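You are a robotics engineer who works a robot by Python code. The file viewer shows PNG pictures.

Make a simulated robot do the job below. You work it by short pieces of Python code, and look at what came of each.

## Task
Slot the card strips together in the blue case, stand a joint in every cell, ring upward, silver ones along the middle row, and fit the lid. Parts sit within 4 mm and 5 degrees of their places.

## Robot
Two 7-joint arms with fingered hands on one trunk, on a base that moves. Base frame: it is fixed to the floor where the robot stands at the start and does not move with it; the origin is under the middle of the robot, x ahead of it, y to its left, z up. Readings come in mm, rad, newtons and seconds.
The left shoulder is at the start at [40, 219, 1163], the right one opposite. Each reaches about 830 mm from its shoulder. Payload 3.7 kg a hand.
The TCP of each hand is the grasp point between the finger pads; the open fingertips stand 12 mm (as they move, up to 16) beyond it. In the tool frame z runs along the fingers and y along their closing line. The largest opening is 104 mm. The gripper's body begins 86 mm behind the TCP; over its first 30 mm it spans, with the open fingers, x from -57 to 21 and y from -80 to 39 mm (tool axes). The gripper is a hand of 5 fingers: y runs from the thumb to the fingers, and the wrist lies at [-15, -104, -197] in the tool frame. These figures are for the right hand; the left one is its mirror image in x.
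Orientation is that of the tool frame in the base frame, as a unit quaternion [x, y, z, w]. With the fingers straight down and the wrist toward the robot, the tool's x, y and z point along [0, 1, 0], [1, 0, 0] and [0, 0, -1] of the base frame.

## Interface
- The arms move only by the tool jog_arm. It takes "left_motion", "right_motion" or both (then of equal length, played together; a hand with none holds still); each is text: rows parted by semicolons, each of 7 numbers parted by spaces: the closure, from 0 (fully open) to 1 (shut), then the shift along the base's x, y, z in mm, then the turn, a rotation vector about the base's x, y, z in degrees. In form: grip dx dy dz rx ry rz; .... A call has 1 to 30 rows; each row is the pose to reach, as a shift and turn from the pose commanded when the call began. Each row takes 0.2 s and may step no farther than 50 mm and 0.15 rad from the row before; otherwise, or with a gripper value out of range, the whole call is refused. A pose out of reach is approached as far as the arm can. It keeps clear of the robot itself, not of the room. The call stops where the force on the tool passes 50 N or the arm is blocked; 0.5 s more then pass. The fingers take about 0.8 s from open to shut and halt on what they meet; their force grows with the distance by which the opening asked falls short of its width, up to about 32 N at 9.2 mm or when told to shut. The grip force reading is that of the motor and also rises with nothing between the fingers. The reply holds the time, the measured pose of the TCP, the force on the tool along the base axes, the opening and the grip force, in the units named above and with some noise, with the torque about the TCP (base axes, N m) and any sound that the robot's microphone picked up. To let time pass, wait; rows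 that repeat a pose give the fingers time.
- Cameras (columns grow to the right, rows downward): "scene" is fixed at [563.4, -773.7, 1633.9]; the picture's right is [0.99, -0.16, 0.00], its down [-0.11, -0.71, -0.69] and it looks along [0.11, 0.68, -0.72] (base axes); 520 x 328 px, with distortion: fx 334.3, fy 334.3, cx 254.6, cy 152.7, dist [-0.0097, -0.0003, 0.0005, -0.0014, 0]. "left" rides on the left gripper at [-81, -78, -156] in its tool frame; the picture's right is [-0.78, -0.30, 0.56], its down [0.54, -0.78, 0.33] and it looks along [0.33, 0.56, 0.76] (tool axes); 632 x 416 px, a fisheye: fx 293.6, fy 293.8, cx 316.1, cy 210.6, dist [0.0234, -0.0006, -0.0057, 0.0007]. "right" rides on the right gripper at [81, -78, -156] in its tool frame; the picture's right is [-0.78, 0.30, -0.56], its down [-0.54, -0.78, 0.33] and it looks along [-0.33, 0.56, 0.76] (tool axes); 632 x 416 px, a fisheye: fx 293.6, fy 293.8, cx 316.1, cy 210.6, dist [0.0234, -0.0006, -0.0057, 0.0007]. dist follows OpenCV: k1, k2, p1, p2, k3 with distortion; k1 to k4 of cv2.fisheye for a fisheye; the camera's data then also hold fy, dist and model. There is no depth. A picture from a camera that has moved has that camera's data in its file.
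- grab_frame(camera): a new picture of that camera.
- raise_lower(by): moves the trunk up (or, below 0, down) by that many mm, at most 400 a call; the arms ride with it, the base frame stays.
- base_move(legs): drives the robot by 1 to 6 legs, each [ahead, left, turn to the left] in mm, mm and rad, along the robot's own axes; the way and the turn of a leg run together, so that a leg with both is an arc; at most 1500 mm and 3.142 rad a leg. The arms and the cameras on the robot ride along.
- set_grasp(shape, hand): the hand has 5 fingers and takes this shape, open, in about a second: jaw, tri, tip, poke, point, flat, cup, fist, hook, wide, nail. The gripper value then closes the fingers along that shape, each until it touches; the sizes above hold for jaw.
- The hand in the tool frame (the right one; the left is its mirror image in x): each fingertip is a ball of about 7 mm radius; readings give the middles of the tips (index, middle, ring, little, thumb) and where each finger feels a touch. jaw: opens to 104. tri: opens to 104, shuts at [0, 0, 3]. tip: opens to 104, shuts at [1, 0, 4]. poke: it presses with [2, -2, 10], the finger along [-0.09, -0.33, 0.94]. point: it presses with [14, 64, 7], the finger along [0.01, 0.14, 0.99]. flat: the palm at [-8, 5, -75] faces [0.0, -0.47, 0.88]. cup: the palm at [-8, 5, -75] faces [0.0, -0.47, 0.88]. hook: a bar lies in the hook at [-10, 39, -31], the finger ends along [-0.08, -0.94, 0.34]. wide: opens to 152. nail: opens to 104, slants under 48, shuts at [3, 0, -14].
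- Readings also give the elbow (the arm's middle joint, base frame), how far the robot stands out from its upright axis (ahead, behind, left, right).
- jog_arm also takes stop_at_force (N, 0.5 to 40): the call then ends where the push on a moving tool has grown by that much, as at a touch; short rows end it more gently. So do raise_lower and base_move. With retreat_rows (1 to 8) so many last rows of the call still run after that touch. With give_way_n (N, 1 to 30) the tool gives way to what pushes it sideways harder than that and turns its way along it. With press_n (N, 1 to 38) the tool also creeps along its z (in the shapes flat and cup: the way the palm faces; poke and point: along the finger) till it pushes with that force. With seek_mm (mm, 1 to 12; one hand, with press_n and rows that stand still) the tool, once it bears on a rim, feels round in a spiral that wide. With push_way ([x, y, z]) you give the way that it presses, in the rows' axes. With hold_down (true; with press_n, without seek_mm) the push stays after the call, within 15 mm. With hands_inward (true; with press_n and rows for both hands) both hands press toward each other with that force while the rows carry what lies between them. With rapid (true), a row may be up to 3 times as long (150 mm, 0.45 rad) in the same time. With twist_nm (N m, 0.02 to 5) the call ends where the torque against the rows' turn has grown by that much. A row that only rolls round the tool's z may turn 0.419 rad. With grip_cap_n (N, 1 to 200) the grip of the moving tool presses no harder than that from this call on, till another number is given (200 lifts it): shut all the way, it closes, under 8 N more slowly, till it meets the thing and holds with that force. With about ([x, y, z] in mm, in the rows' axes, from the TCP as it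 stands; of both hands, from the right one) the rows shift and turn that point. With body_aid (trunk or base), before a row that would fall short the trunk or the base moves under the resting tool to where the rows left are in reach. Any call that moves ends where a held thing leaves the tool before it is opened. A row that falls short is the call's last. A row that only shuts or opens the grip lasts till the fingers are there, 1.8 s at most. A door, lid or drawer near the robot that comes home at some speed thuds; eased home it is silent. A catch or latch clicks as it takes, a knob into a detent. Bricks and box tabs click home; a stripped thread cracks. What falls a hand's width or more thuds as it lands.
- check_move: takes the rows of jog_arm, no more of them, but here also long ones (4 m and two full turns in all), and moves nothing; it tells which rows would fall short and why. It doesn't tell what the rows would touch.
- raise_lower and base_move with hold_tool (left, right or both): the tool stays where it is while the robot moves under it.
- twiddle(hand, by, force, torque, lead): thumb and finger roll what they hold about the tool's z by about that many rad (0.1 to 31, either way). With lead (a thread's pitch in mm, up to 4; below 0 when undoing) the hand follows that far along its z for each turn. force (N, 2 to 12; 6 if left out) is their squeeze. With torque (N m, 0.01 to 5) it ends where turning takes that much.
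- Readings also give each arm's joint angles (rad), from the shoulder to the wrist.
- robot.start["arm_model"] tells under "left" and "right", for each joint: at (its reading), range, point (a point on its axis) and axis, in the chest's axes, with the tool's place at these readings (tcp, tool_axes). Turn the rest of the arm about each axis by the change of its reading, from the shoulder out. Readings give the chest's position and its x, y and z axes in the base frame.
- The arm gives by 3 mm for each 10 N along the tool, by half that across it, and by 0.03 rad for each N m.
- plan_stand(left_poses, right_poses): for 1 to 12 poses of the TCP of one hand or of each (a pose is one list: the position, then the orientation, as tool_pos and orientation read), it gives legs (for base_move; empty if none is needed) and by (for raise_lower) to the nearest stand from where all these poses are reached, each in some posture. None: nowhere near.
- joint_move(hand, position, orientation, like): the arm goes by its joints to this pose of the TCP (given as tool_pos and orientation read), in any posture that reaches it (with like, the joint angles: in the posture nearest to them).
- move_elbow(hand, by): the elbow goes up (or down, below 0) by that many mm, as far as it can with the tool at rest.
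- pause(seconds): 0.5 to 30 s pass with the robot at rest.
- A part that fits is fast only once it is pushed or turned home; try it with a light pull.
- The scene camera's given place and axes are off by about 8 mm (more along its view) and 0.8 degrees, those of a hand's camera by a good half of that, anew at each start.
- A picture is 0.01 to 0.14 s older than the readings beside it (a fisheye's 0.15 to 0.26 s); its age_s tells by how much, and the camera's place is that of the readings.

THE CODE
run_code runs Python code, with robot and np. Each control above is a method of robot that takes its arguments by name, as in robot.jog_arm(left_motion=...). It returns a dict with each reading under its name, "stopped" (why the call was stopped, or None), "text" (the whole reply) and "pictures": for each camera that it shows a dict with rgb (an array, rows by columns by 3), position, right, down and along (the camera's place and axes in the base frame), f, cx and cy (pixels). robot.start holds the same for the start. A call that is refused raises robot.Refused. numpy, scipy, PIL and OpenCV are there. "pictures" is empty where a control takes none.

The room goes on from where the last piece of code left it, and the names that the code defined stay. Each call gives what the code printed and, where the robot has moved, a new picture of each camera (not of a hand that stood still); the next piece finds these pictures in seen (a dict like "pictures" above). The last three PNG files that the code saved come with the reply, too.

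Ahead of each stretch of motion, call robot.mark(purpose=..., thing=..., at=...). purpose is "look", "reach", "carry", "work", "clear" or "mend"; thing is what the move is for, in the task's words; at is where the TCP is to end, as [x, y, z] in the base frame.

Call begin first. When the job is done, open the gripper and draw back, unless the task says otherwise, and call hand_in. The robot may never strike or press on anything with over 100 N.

Request:
begin()

```text
The code runs in /workdir/runs/start0.
time: 0.0
left_tool_pos: [500.6, 301.0, 1130.2]
left_orientation: [0.707, 0.707, -0.001, -0.001]
left_wrist_force: [-0.6, -0.3, 0.2]
left_moment: [0.01, 0.01, 0.0]
left_opening: 103.7
left_grasp_force: 0.2
left_shape: jaw
left_fingertips: [[-6.0, 58.0, 2.9], [10.9, 59.4, 4.5], [28.0, 60.5, -0.1], [43.1, 57.3, -18.7], [0.3, -59.3, 1.9]]
left_joint angles: [1.377, 0.962, -0.719, 1.84, 1.168, -1.78, 0.637]
left_elbow: [232.5, 471.4, 1142.3]
right_tool_pos: [417.5, -86.7, 1077.4]
right_orientation: [0.707, 0.707, -0.001, -0.001]
right_wrist_force: [-0.6, 0.0, -1.2]
right_moment: [0.01, 0.0, 0.0]
right_opening: 103.5
right_grasp_force: 0.1
right_shape: jaw
right_fingertips: [[6.2, 58.0, 1.6], [-10.3, 58.8, 4.6], [-27.9, 59.7, 0.2], [-43.1, 55.9, -18.9], [-0.2, -58.7, 1.8]]
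right_joint angles: [2.361, 0.581, -2.002, 2.192, 1.463, -1.215, 1.606]
right_elbow: [236.1, -378.5, 1351.6]
trunk travel left (down, up): [-400.0, 71.0]
robot x, y, heading: [3.7, -1.4, -0.004]
stands out: [576.0, 344.0, 551.0, 449.0]
chest position: [2.2, 0.2, 1161.9]
chest axes: [[1.0, 0.0, -0.0019], [0.0, 1.0, -0.0009], [0.0019, 0.0009, 1.0]]
at 0 s; pictures: scene, right, left
```

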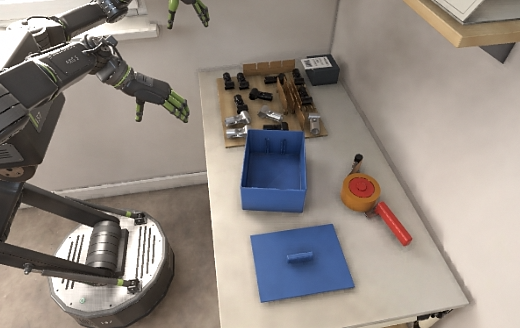

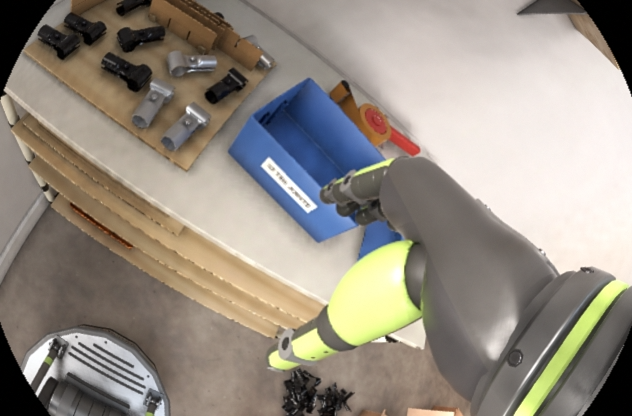

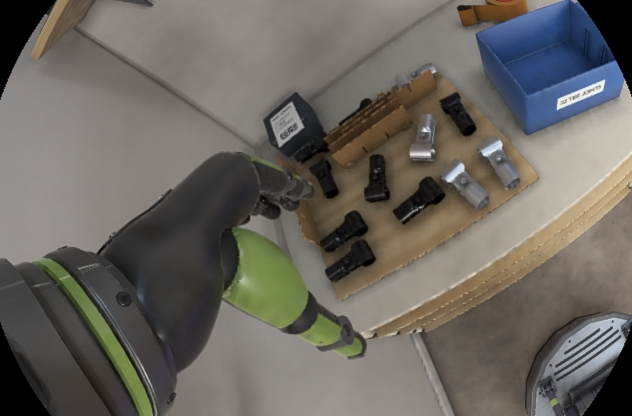

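```python
import numpy as np, cv2
from PIL import Image
print(robot.start.keys())
for k,v in robot.start['pictures'].items():
    print(k, {a:(b if a!='rgb' else b.shape) for a,b in v.items()})
print(robot.start['arm_model'])
def save(img,name,scale=1,box=None):
    a=img
    if box is not None:
        a=a[box[1]:box[3],box[0]:box[2]]
    a=cv2.resize(a,None,fx=scale,fy=scale,interpolation=cv2.INTER_CUBIC)
    Image.fromarray(a).save(name)
P=robot.start['pictures']
save(P['scene']['rgb'],'s0.png',6,(195,45,365,225))
save(P['left']['rgb'],'l0.png',4,(250,30,560,310))
save(P['right']['rgb'],'r0.png',3.5,(20,0,420,260))
```

```text
dict_keys(['stopped', 'text', 'time', 'left_tool_pos', 'left_orientation', 'left_wrist_force', 'left_moment', 'left_opening', 'left_grasp_force', 'left_shape', 'left_fingertips', 'left_joint angles', 'left_elbow', 'right_tool_pos', 'right_orientation', 'right_wrist_force', 'right_moment', 'right_opening', 'right_grasp_force', 'right_shape', 'right_fingertips', 'right_joint angles', 'right_elbow', 'trunk travel left (down, up)', 'robot x, y, heading', 'stands out', 'chest position', 'chest axes', 'pictures', 'arm_model'])
scene {'position': array([ 563.4, -773.7, 1633.9]), 'right': array([ 0.9878, -0.1554,  0.    ]), 'down': array([-0.1124, -0.7143, -0.6907]), 'along': array([ 0.1074,  0.6823, -0.7231]), 'f': 334.3, 'cx': 254.6, 'cy': 152.7, 'fy': 334.3, 'dist': array([-0.0097, -0.0003,  0.0005, -0.0014,  0.    ]), 'model': 'radial', 'age_s': 0.022, 'rgb': (328, 520, 3)}
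right {'position': array([ 339. ,   -6.7, 1233.4]), 'right': array([ 0.2954, -0.7764,  0.5567]), 'down': array([-0.7778, -0.5339, -0.3319]), 'along': array([ 0.5548, -0.3349, -0.7616]), 'f': 293.6, 'cx': 316.1, 'cy': 210.6, 'fy': 293.8, 'dist': array([ 0.0234, -0.0006, -0.0057,  0.0007]), 'model': 'fisheye', 'age_s': 0.247, 'rgb': (416, 632, 3)}
left {'position': array([ 422.7,  220.5, 1286.6]), 'right': array([-0.299 , -0.777 , -0.5539]), 'down': array([-0.7765,  0.5355, -0.3321]), 'along': array([ 0.5548,  0.3309, -0.7634]), 'f': 293.6, 'cx': 316.1, 'cy': 210.6, 'fy': 293.8, 'dist': array([ 0.0234, -0.0006, -0.0057,  0.0007]), 'model': 'fisheye', 'age_s': 0.195, 'rgb': (416, 632, 3)}
{'left': {'at': [1.37706, 0.96133, -0.71925, 1.83905, 1.16763, -1.78093, 0.63617], 'range': [[-1.15192, 2.96706], [-0.40143, 2.56563], [-2.56563, 2.56563], [0.03491, 2.51327], [-2.86234, 2.86234], [-2.00713, 2.00713], [-3.00197, 3.00197]], 'point': [[37.8, 149.6, 0.8], [37.8, 218.1, 0.9], [91.2, 296.2, -9.5], [229.5, 470.7, -20.8], [290.8, 430.0, 40.5], [390.5, 314.3, 168.2], [423.7, 314.2, 124.4]], 'axis': [[0.0, -1.0, -0.0009], [0.1906, -0.0009, 0.9817], [-0.5619, -0.8201, 0.1084], [0.48, -0.43, -0.7646], [-0.5007, 0.5815, -0.6413], [-0.4742, -0.804, -0.3588], [-0.6038, 0.0004, 0.7971]], 'slides': [False, False, False, False, False, False, False], 'tcp': [495.4, 299.2, -28.8], 'tool_axes': [[0.0008, 1.0, 0.0], [1.0, -0.0008, 0.0025], [0.0025, 0.0, -1.0]]}, 'right': {'at': [2.36161, 0.58102, -2.00189, 2.19248, 1.46224, -1.21562, 1.605], 'range': [[-1.15192, 2.96706], [-0.40143, 2.56563], [-2.56563, 2.56563], [0.03491, 2.51327], [-2.86234, 2.86234], [-2.00713, 2.00713], [-3.00197, 3.00197]], 'point': [[37.8, -151.6, 0.5], [37.8, -220.2, 0.5], [93.6, -272.4, 57.1], [236.9, -379.2, 190.4], [271.2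, -291.5, 173.1], [308.0, -104.9, 114.2], [341.2, -104.9, 70.4]], 'axis': [[0.0, -1.0, -0.0009], [0.7122, 0.0006, -0.702], [0.5868, -0.5494, 0.5949], [-0.4861, 0.3486, 0.8014], [0.1847, 0.9373, -0.2956], [0.7965, 0.0334, 0.6037], [0.604, 0.0007, -0.797]], 'slides': [False, False, False, False, False, False, False], 'tcp': [413.0, -89.7, -82.7], 'tool_axes': [[0.0001, 1.0, 0.0009], [1.0, -0.0002, 0.0028], [0.0028, 0.0009, -1.0]]}}
at 0 s; pictures: s0.png, l0.png, r0.png
```

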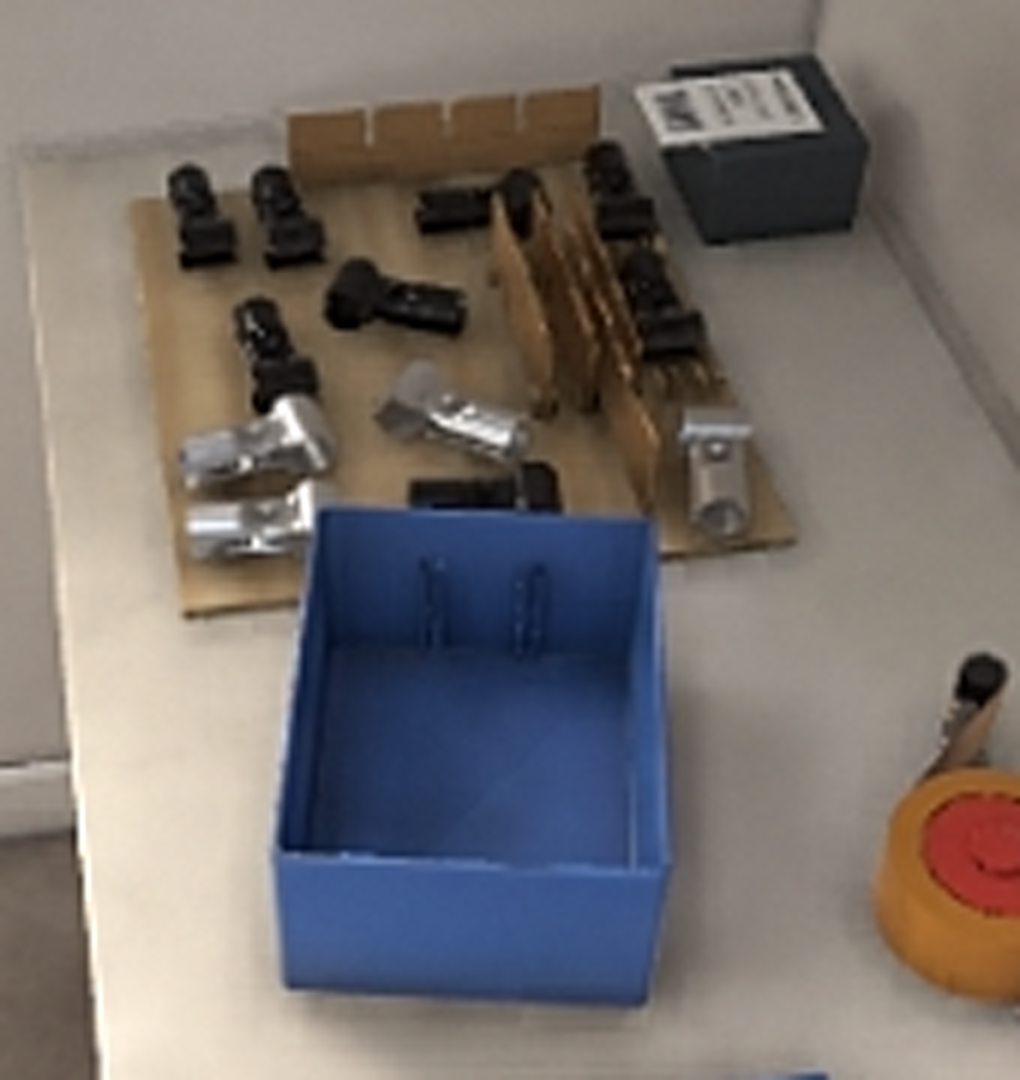

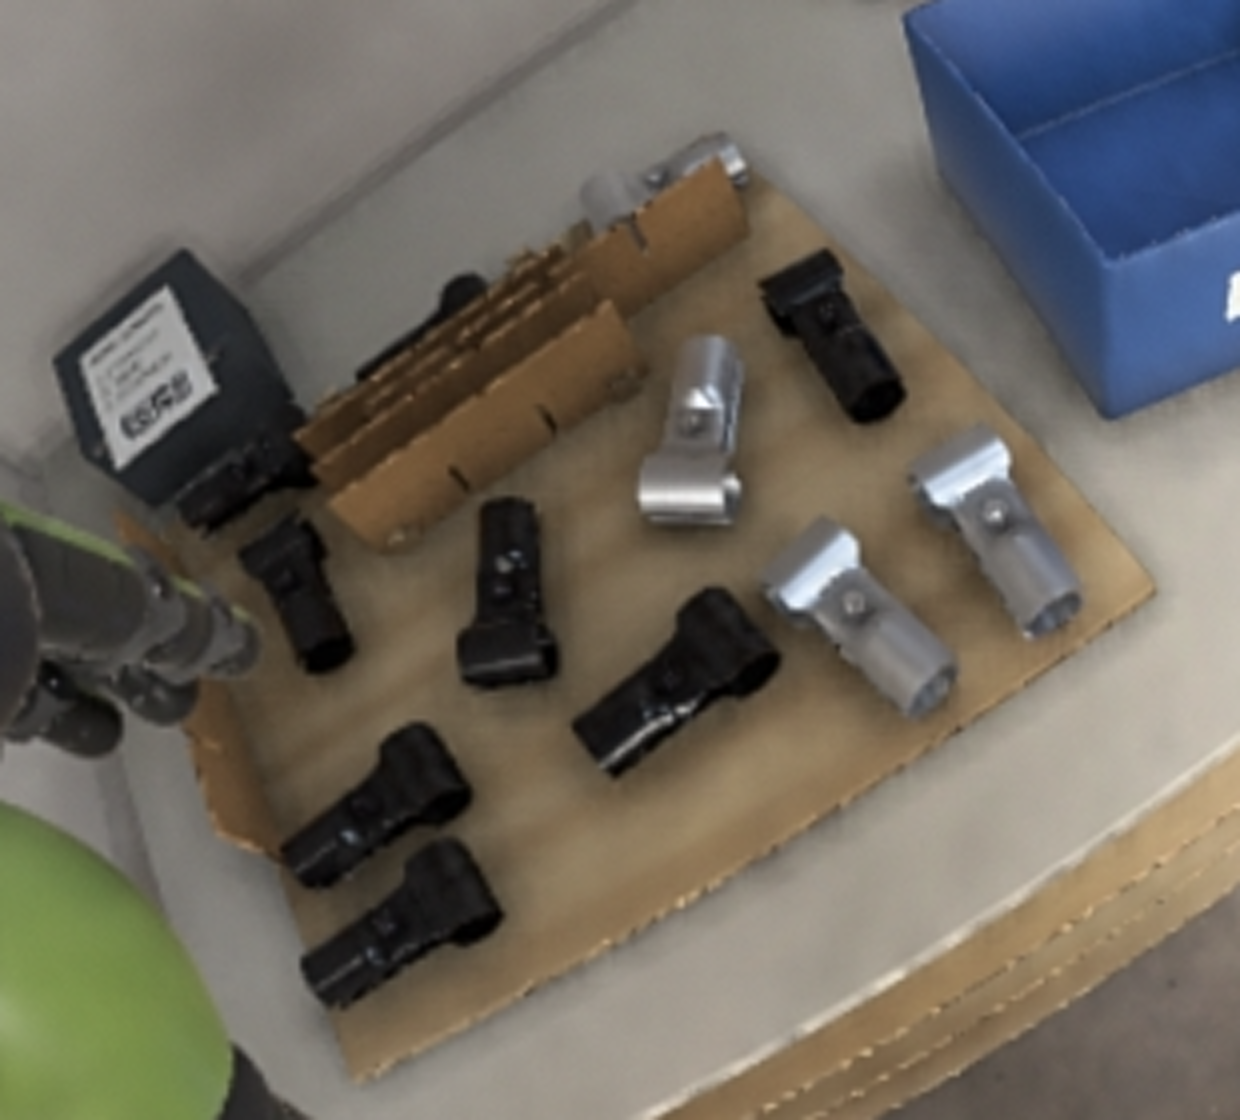

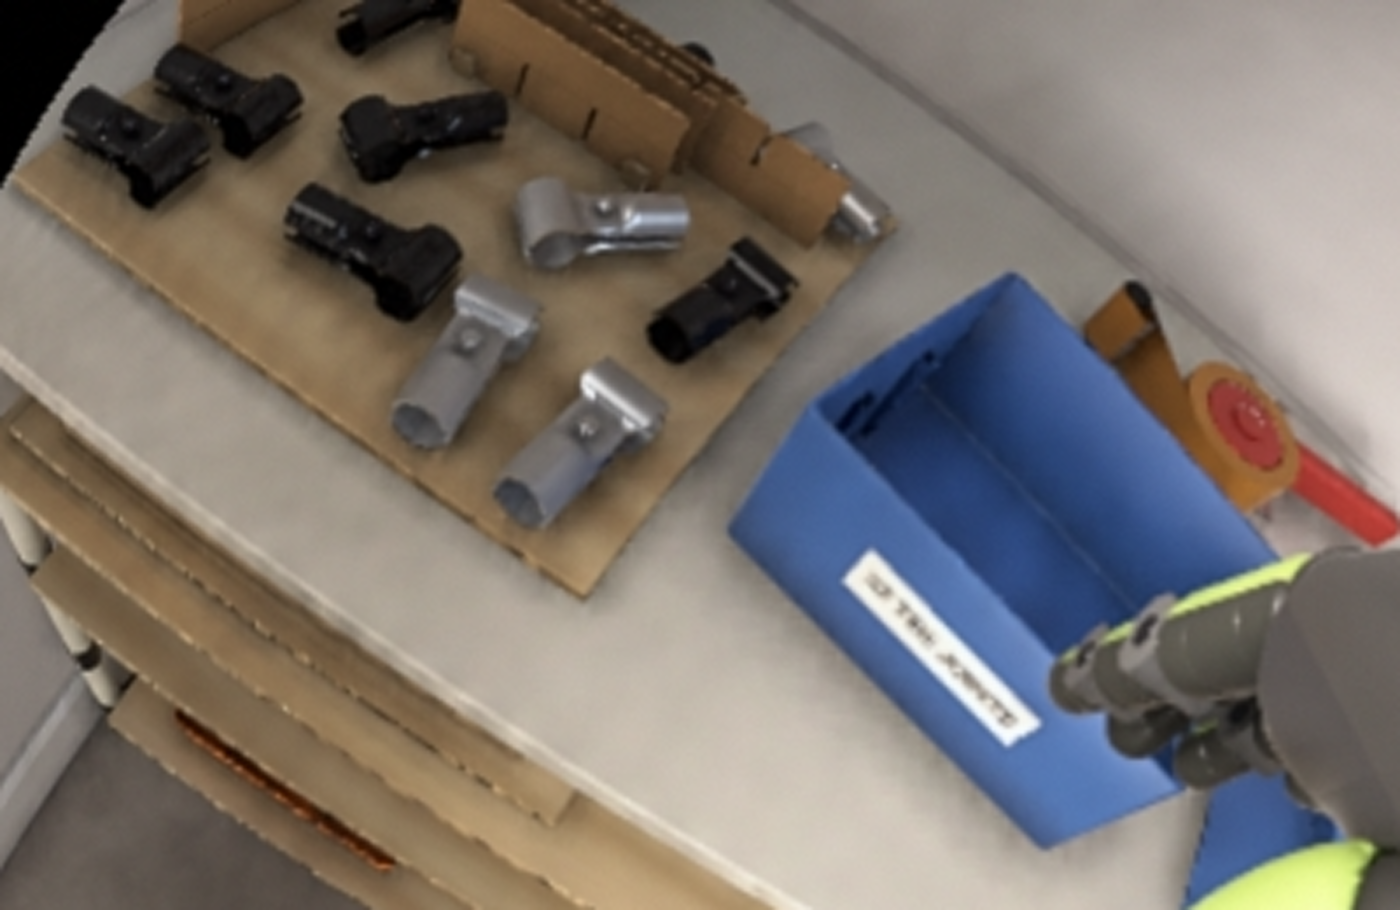

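```python
from scipy.spatial.transform import Rotation as Rot
from scipy.optimize import least_squares
import copy, pickle
def camR(c):
    R=np.array([c['right'],c['down'],c['along']],float)
    U,S,Vt=np.linalg.svd(R); return U@Vt
def proj(c,X):
    X=np.atleast_2d(np.array(X,float))
    p=(X-c['position'])@camR(c).T
    d=c['dist']
    if c['model']=='fisheye':
        r=np.hypot(p[:,0],p[:,1]); th=np.arctan2(r,p[:,2])
        td=th*(1+d[0]*th**2+d[1]*th**4+d[2]*th**6+d[3]*th**8)
        s=td/np.maximum(r,1e-9)
        return np.stack([c['f']*p[:,0]*s+c['cx'],c['fy']*p[:,1]*s+c['cy']],1)
    x=p[:,0]/p[:,2]; y=p[:,1]/p[:,2]; r2=x*x+y*y
    k=1+d[0]*r2+d[1]*r2**2+d[4]*r2**3
    xd=x*k+2*d[2]*x*y+d[3]*(r2+2*x*x); yd=y*k+d[2]*(r2+2*y*y)+2*d[3]*x*y
    return np.stack([c['f']*xd+c['cx'],c['fy']*yd+c['cy']],1)
def ray(c,uv):
    uv=np.atleast_2d(np.array(uv,float))
    x=(uv[:,0]-c['cx'])/c['f']; y=(uv[:,1]-c['cy'])/c['fy']; d=c['dist']
    if c['model']=='fisheye':
        td=np.hypot(x,y); th=td.copy()
        for i in range(20):
            th=td/(1+d[0]*th**2+d[1]*th**4+d[2]*th**6+d[3]*th**8)
        s=np.sin(th)/np.maximum(td,1e-9)
        v=np.stack([x*s,y*s,np.cos(th)],1)
    else:
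        xd,yd=x.copy(),y.copy()
        for i in range(20):
            r2=x*x+y*y;k=1+d[0]*r2+d[1]*r2**2+d[4]*r2**3
            x=(xd-2*d[2]*x*y-d[3]*(r2+2*x*x))/k; y=(yd-d[2]*(r2+2*y*y)-2*d[3]*x*y)/k
        v=np.stack([x,y,np.ones_like(x)],1); v/=np.linalg.norm(v,axis=1)[:,None]
    return v@camR(c)
def onz(c,uv,z):
    v=ray(c,uv); t=(z-c['position'][2])/v[:,2]
    return c['position']+v*t[:,None]
def tri(obs):
    A=np.zeros((3,3));b=np.zeros(3)
    for c,uv in obs:
        v=ray(c,uv)[0];M=np.eye(3)-np.outer(v,v);A+=M;b+=M@c['position']
    X=np.linalg.solve(A,b)
    return X,[np.round(proj(c,X)[0]-uv,1) for c,uv in obs]
def grab(cam,n=6):
    fr=[]
    for i in range(n):
        r=robot.grab_frame(camera=cam)
        p=r['pictures'][cam] if 'pictures' in r else r
        fr.append(p)
    c=dict(fr[-1])
    c['rgb']=np.clip(np.mean([f['rgb'].astype(float) for f in fr],0)+.5,0,255).astype(np.uint8)
    for k in ['position','right','down','along']:
        c[k]=np.mean([f[k] for f in fr],0)
    return c
r=robot.grab_frame(camera='scene'); print(r.keys(), r.get('text'))
S0=grab('scene',12);L0=grab('left',12);R0=grab('right',12)
print(L0['position'],R0['position'])
def view(c,name,box=None,scale=4,pts=None,lines=None,gamma=1.0,grid=True):
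    a=c['rgb']
    if box is None: box=(0,0,a.shape[1],a.shape[0])
    box=(max(0,int(box[0])),max(0,int(box[1])),min(a.shape[1],int(box[2])),min(a.shape[0],int(box[3])))
    a=a[box[1]:box[3],box[0]:box[2]]
    a=cv2.resize(a,None,fx=scale,fy=scale,interpolation=cv2.INTER_CUBIC)
    if gamma!=1: a=(255*(a/255.)**gamma).astype(np.uint8)
    a=np.ascontiguousarray(a)
    f=lambda u,v:(int(round((u-box[0]+.5)*scale-.5)),int(round((v-box[1]+.5)*scale-.5)))
    if grid:
        st=10 if scale>=4 else 20
        for u in range((box[0]//st+1)*st,box[2],st):
            x,_=f(u,0); cv2.line(a,(x,0),(x,8),(255,255,0),1); cv2.putText(a,str(u),(x-12,20),0,.38,(255,255,0),1)
            for v in range((box[1]//st+1)*st,box[3],st):
                cv2.circle(a,f(u,v),1,(255,255,0),-1)
        for v in range((box[1]//st+1)*st,box[3],st):
            _,y=f(0,v); cv2.putText(a,str(v),(2,y+4),0,.38,(255,255,0),1)
    if lines is not None:
        for ln in lines:
            ln=np.array(ln,float)
            pp=np.concatenate([np.linspace(ln[i],ln[i+1],8) for i in range(len(ln)-1)])
            q=np.array([f(*w) for w in proj(c,pp)],np.int32)
            cv2.polylines(a,[q],False,(0,255,0),1,cv2.LINE_AA)
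    if pts is not None:
        for w in proj(c,pts): cv2.drawMarker(a,f(*w),(255,0,0),cv2.MARKER_CROSS,9,1)
    Image.fromarray(a).save(name); return a
view(S0,'a.png',(210,50,345,155),9,gamma=.8)
view(L0,'b.png',(470,0,632,150),7,gamma=.8)
view(R0,'c.png',(215,65,415,265),6,gamma=.8);
```

```text
dict_keys(['stopped', 'text', 'taken', 'pictures']) taken
[ 422.7  220.5 1286.6] [ 339.    -6.7 1233.4]
at 0 s; pictures: a.png, b.png, c.png
```

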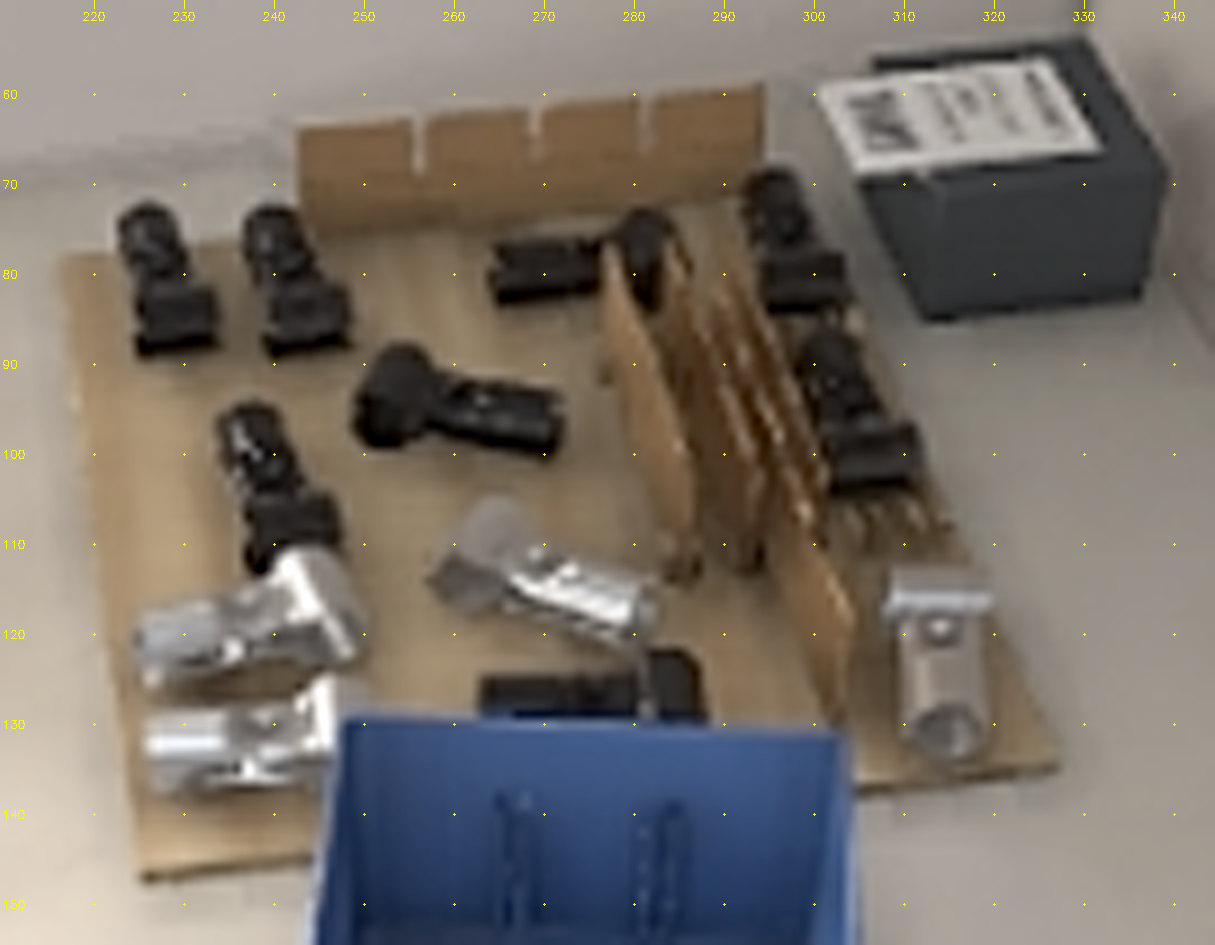

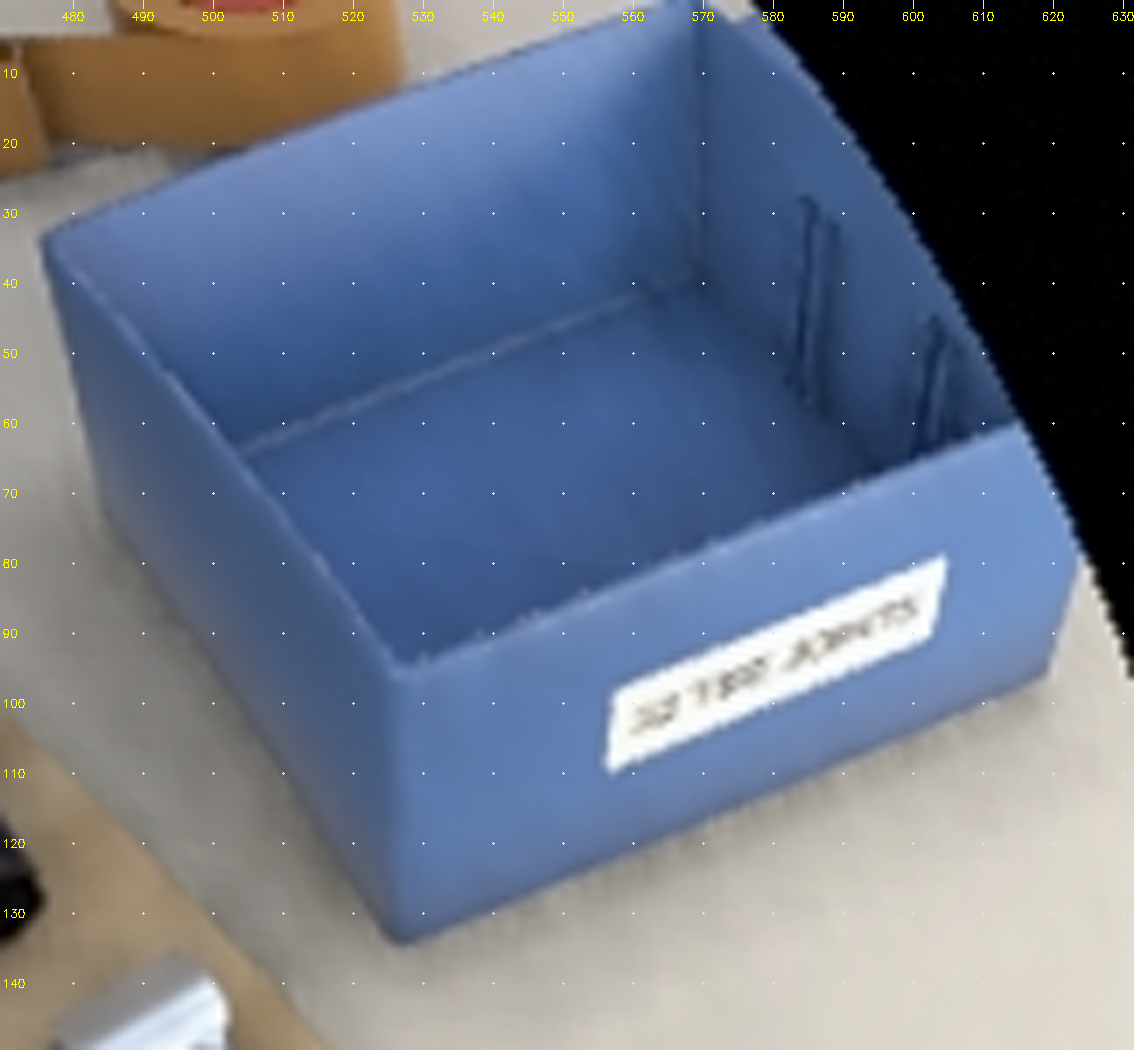

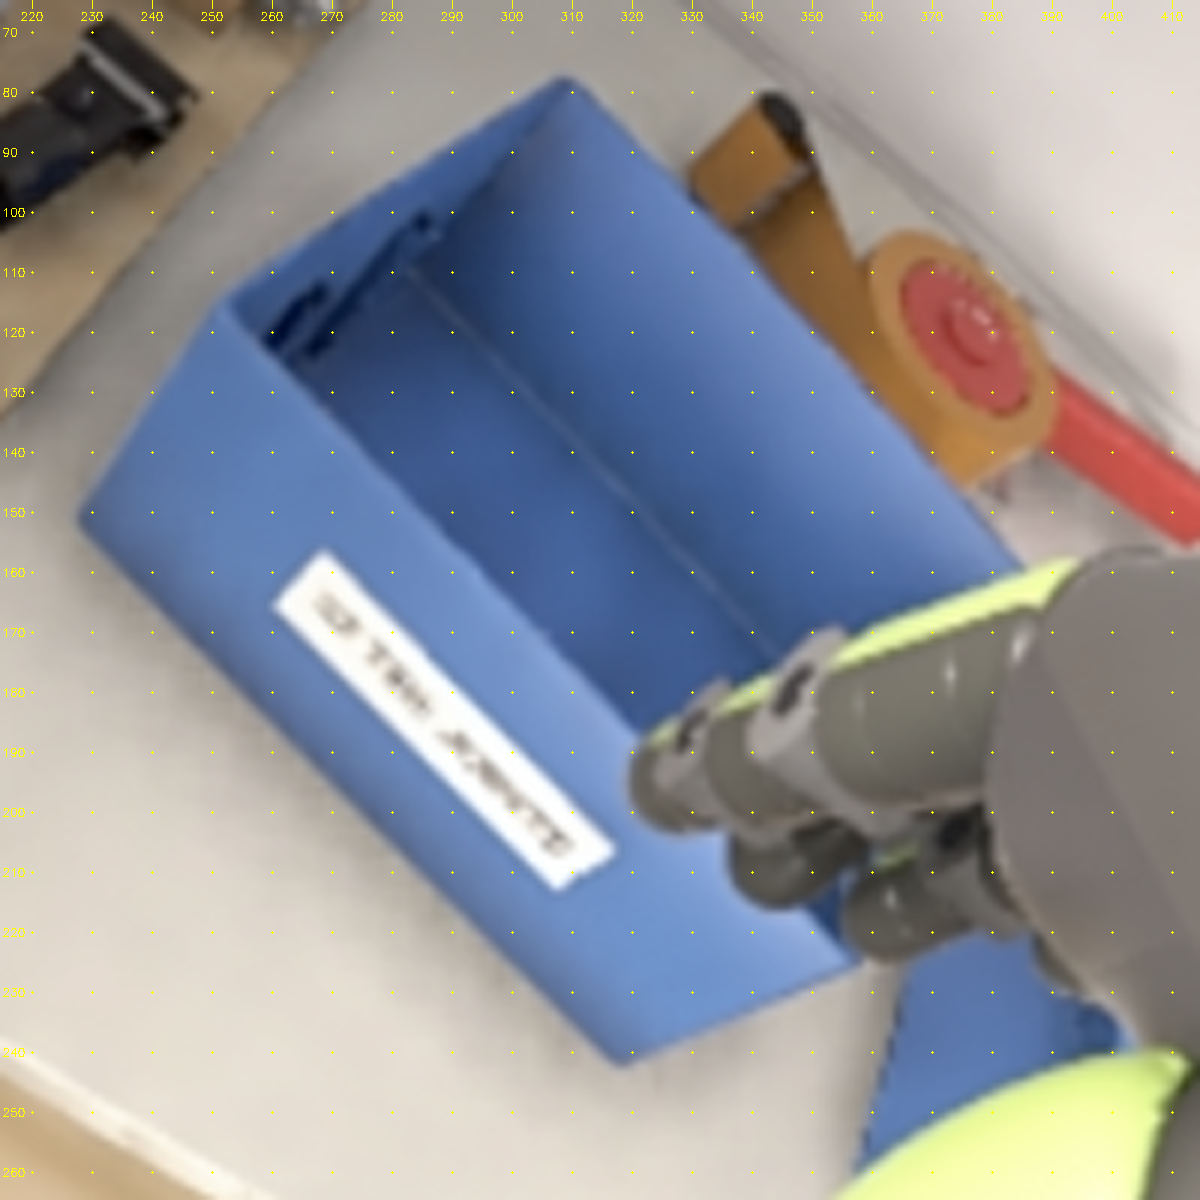

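```python
view(S0,'a.png',(230,120,370,310),6,gamma=.8)
view(L0,'b.png',(290,55,450,200),8,gamma=.8)
view(R0,'c.png',(130,0,290,100),8,gamma=.8);
```

```text
at 0 s; pictures: a.png, b.png, c.png
```

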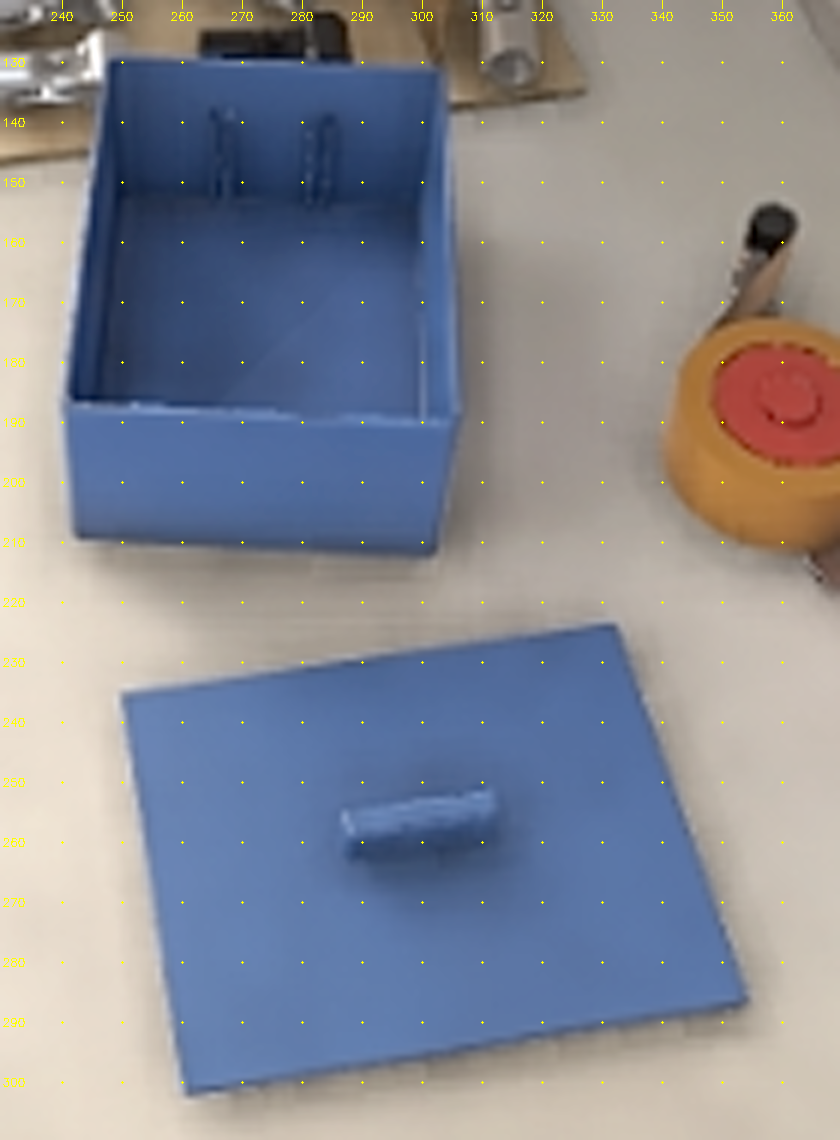

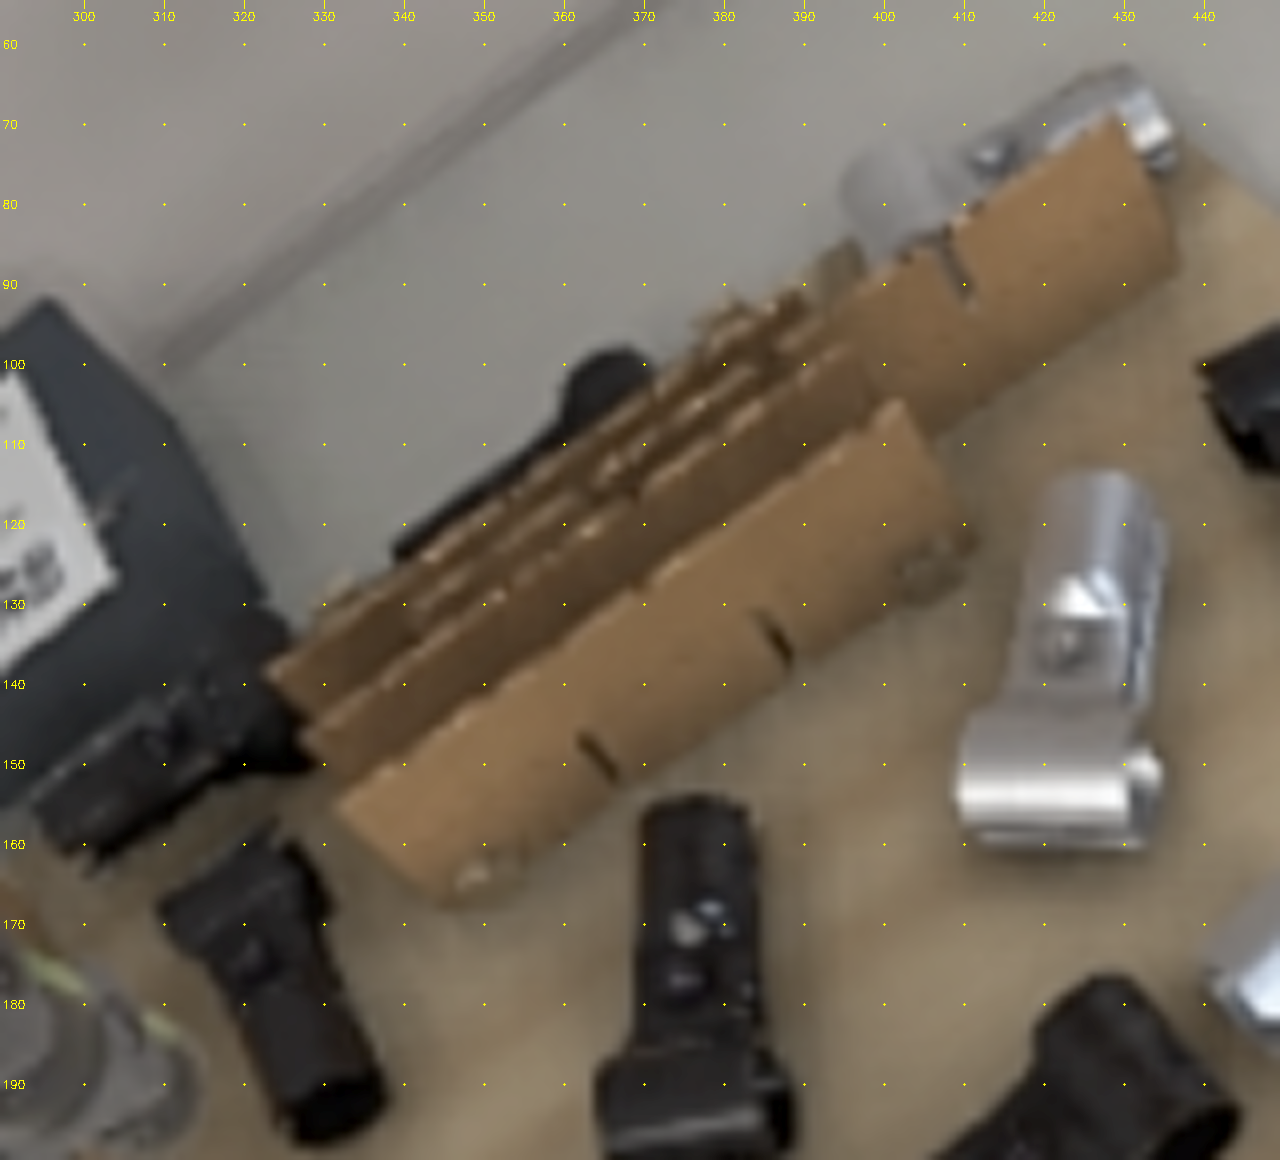

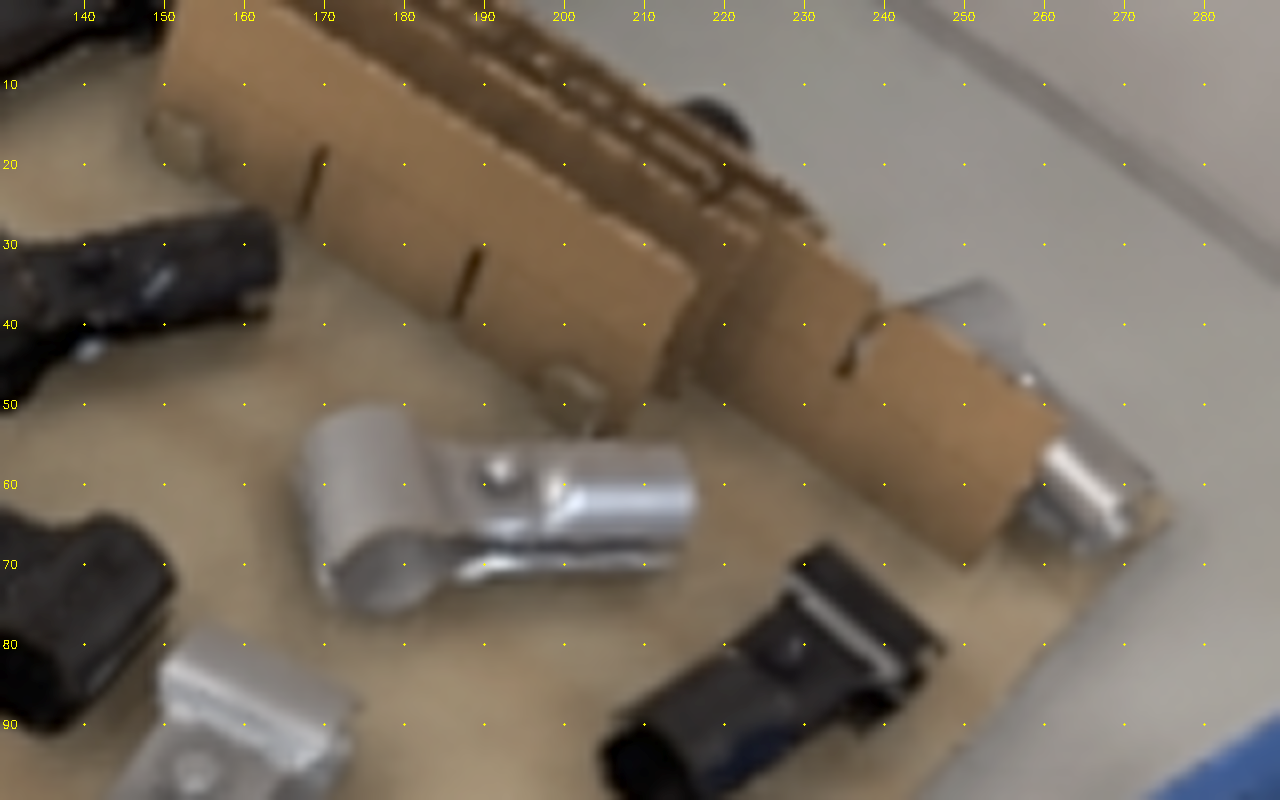

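```python
np.set_printoptions(precision=1,suppress=True,linewidth=160)
C={'S':S0,'L':L0,'R':R0}
obs={
 'case_top_nl':{'S':(247.2,129.3),'L':(526.5,95.0),'R':(251.5,114.5)},
 'case_top_fl':{'S':(303.8,131.0),'L':(475.5,33.3),'R':(308.7,77.2)},
 'case_top_nr':{'S':(240.2,186.5),'R':(358.0,225.0)},
 'case_bot_nl':{'L':(527,134.5),'R':(227.5,151)},
 'case_bot_nr':{'S':(242.2,209.2),'L':(619,96),'R':(318,242.5)},
 'case_top_fr':{'S':(306.3,189.3),'L':(568.5,-1.5)},
 'sheet_nr':{'S':(225.2,147),'L':(538.5,177.5),'R':(186.8,170)},
 'sheet_fr':{'S':(327.3,134.5),'R':(276,63.5)},
 'sheet_nl':{'S':(216,78),'L':(339,300)},
 'longA_top_r':{'S':(304.3,118),'L':(429,68.7),'R':(262.5,51.5)},
 'longA_bot_r':{'L':(437,87.5),'R':(250.7,70.5)},
 'short1_top_r':{'S':(286.5,99),'L':(402.3,104),'R':(216.5,33.5)},
 'short1_top_l':{'S':(277,76.3),'L':(331.3,155)},
 'short1_slot1_top':{'L':(362.5,146.5),'R':(169.8,18)},
 'short1_slot1_bot':{'L':(366.5,152),'R':(167.3,27)},
 'short1_slot2_top':{'L':(384.3,131),'R':(189,31)},
 'short1_slot2_bot':{'L':(388.3,137.3),'R':(186.5,39)},
 'longA_slot_bot':{'L':(410.8,92),'R':(235,46.3)},
}
for k,o in obs.items():
    X,res=tri([(C[c],uv) for c,uv in o.items()]); print(k,X,res)
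```

```text
case_top_nl [654.7   4.3 914.3] [array([-2.3,  1.7]), array([-3.6, -1.3]), array([ 2. , -1.9])]
case_top_fl [828.1 -35.8 913.4] [array([-2.6,  2.9]), array([-4.2, -1.8]), array([ 1.6, -1.8])]
case_top_nr [ 604.2 -221.   915. ] [array([-2.5,  2.2]), array([ 0.7, -5.7])]
case_bot_nl [643.6   3.8 813.5] [array([0.1, 0.5]), array([ 0.5, -0.3])]
case_bot_nr [ 601.7 -220.3  805.5] [array([-4.1,  2.3]), array([-2.5, -1.9]), array([ 1., -4.])]
case_top_fr [ 775.9 -259.4  917.6] [array([-3. ,  2.2]), array([-4.1, -3.2])]
sheet_nr [577.7  41.8 807.9] [array([-3.2,  1.8]), array([-3.7, -1.8]), array([ 2.2, -3.2])]
sheet_fr [952.8  45.  807.5] [array([-1. ,  2.1]), array([ 0.5, -3.3])]
sheet_nl [580.3 448.4 819.9] [array([-2.1,  1.4]), array([-4. , -4.2])]
longA_top_r [862.4  71.  872.1] [array([-2.4,  2.8]), array([-4.4, -1.9]), array([ 1.5, -1.3])]
longA_bot_r [844.3  69.3 821.5] [array([-0. , -0.2]), array([-0.1,  0.1])]
short1_top_r [816.8 164.1 882.5] [array([-3.1,  4.2]), array([-5.4, -2.3]), array([ 2.2, -3.6])]
short1_top_l [821.3 330.6 877.9] [array([-1.5,  2.1]), array([-4.1, -2.9])]
short1_slot1_top [798.6 267.9 855.7] [array([0. , 0.1]), array([ 0.1, -0. ])]
short1_slot1_bot [803.9 270.1 828.1] [array([0.1, 0.3]), array([ 0.3, -0.2])]
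short1_slot2_top [800.9 216.3 852.6] [array([0.1, 0.2]), array([ 0.2, -0.1])]
short1_slot2_bot [802.6 216.6 829.2] [array([-0. , -0.1]), array([-0.1,  0. ])]
longA_slot_bot [846.  125.2 850.8] [array([0.1, 0.5]), array([ 0.5, -0.3])]
at 0 s; pictures: none, as the robot has not moved
```

```python
view(S0,'a.png',None,3,gamma=.9)
view(L0,'b.png',None,2.5,gamma=.8)
view(R0,'c.png',None,2.5,gamma=.8);
```

```text
at 0 s; pictures: a.png, b.png, c.png
```

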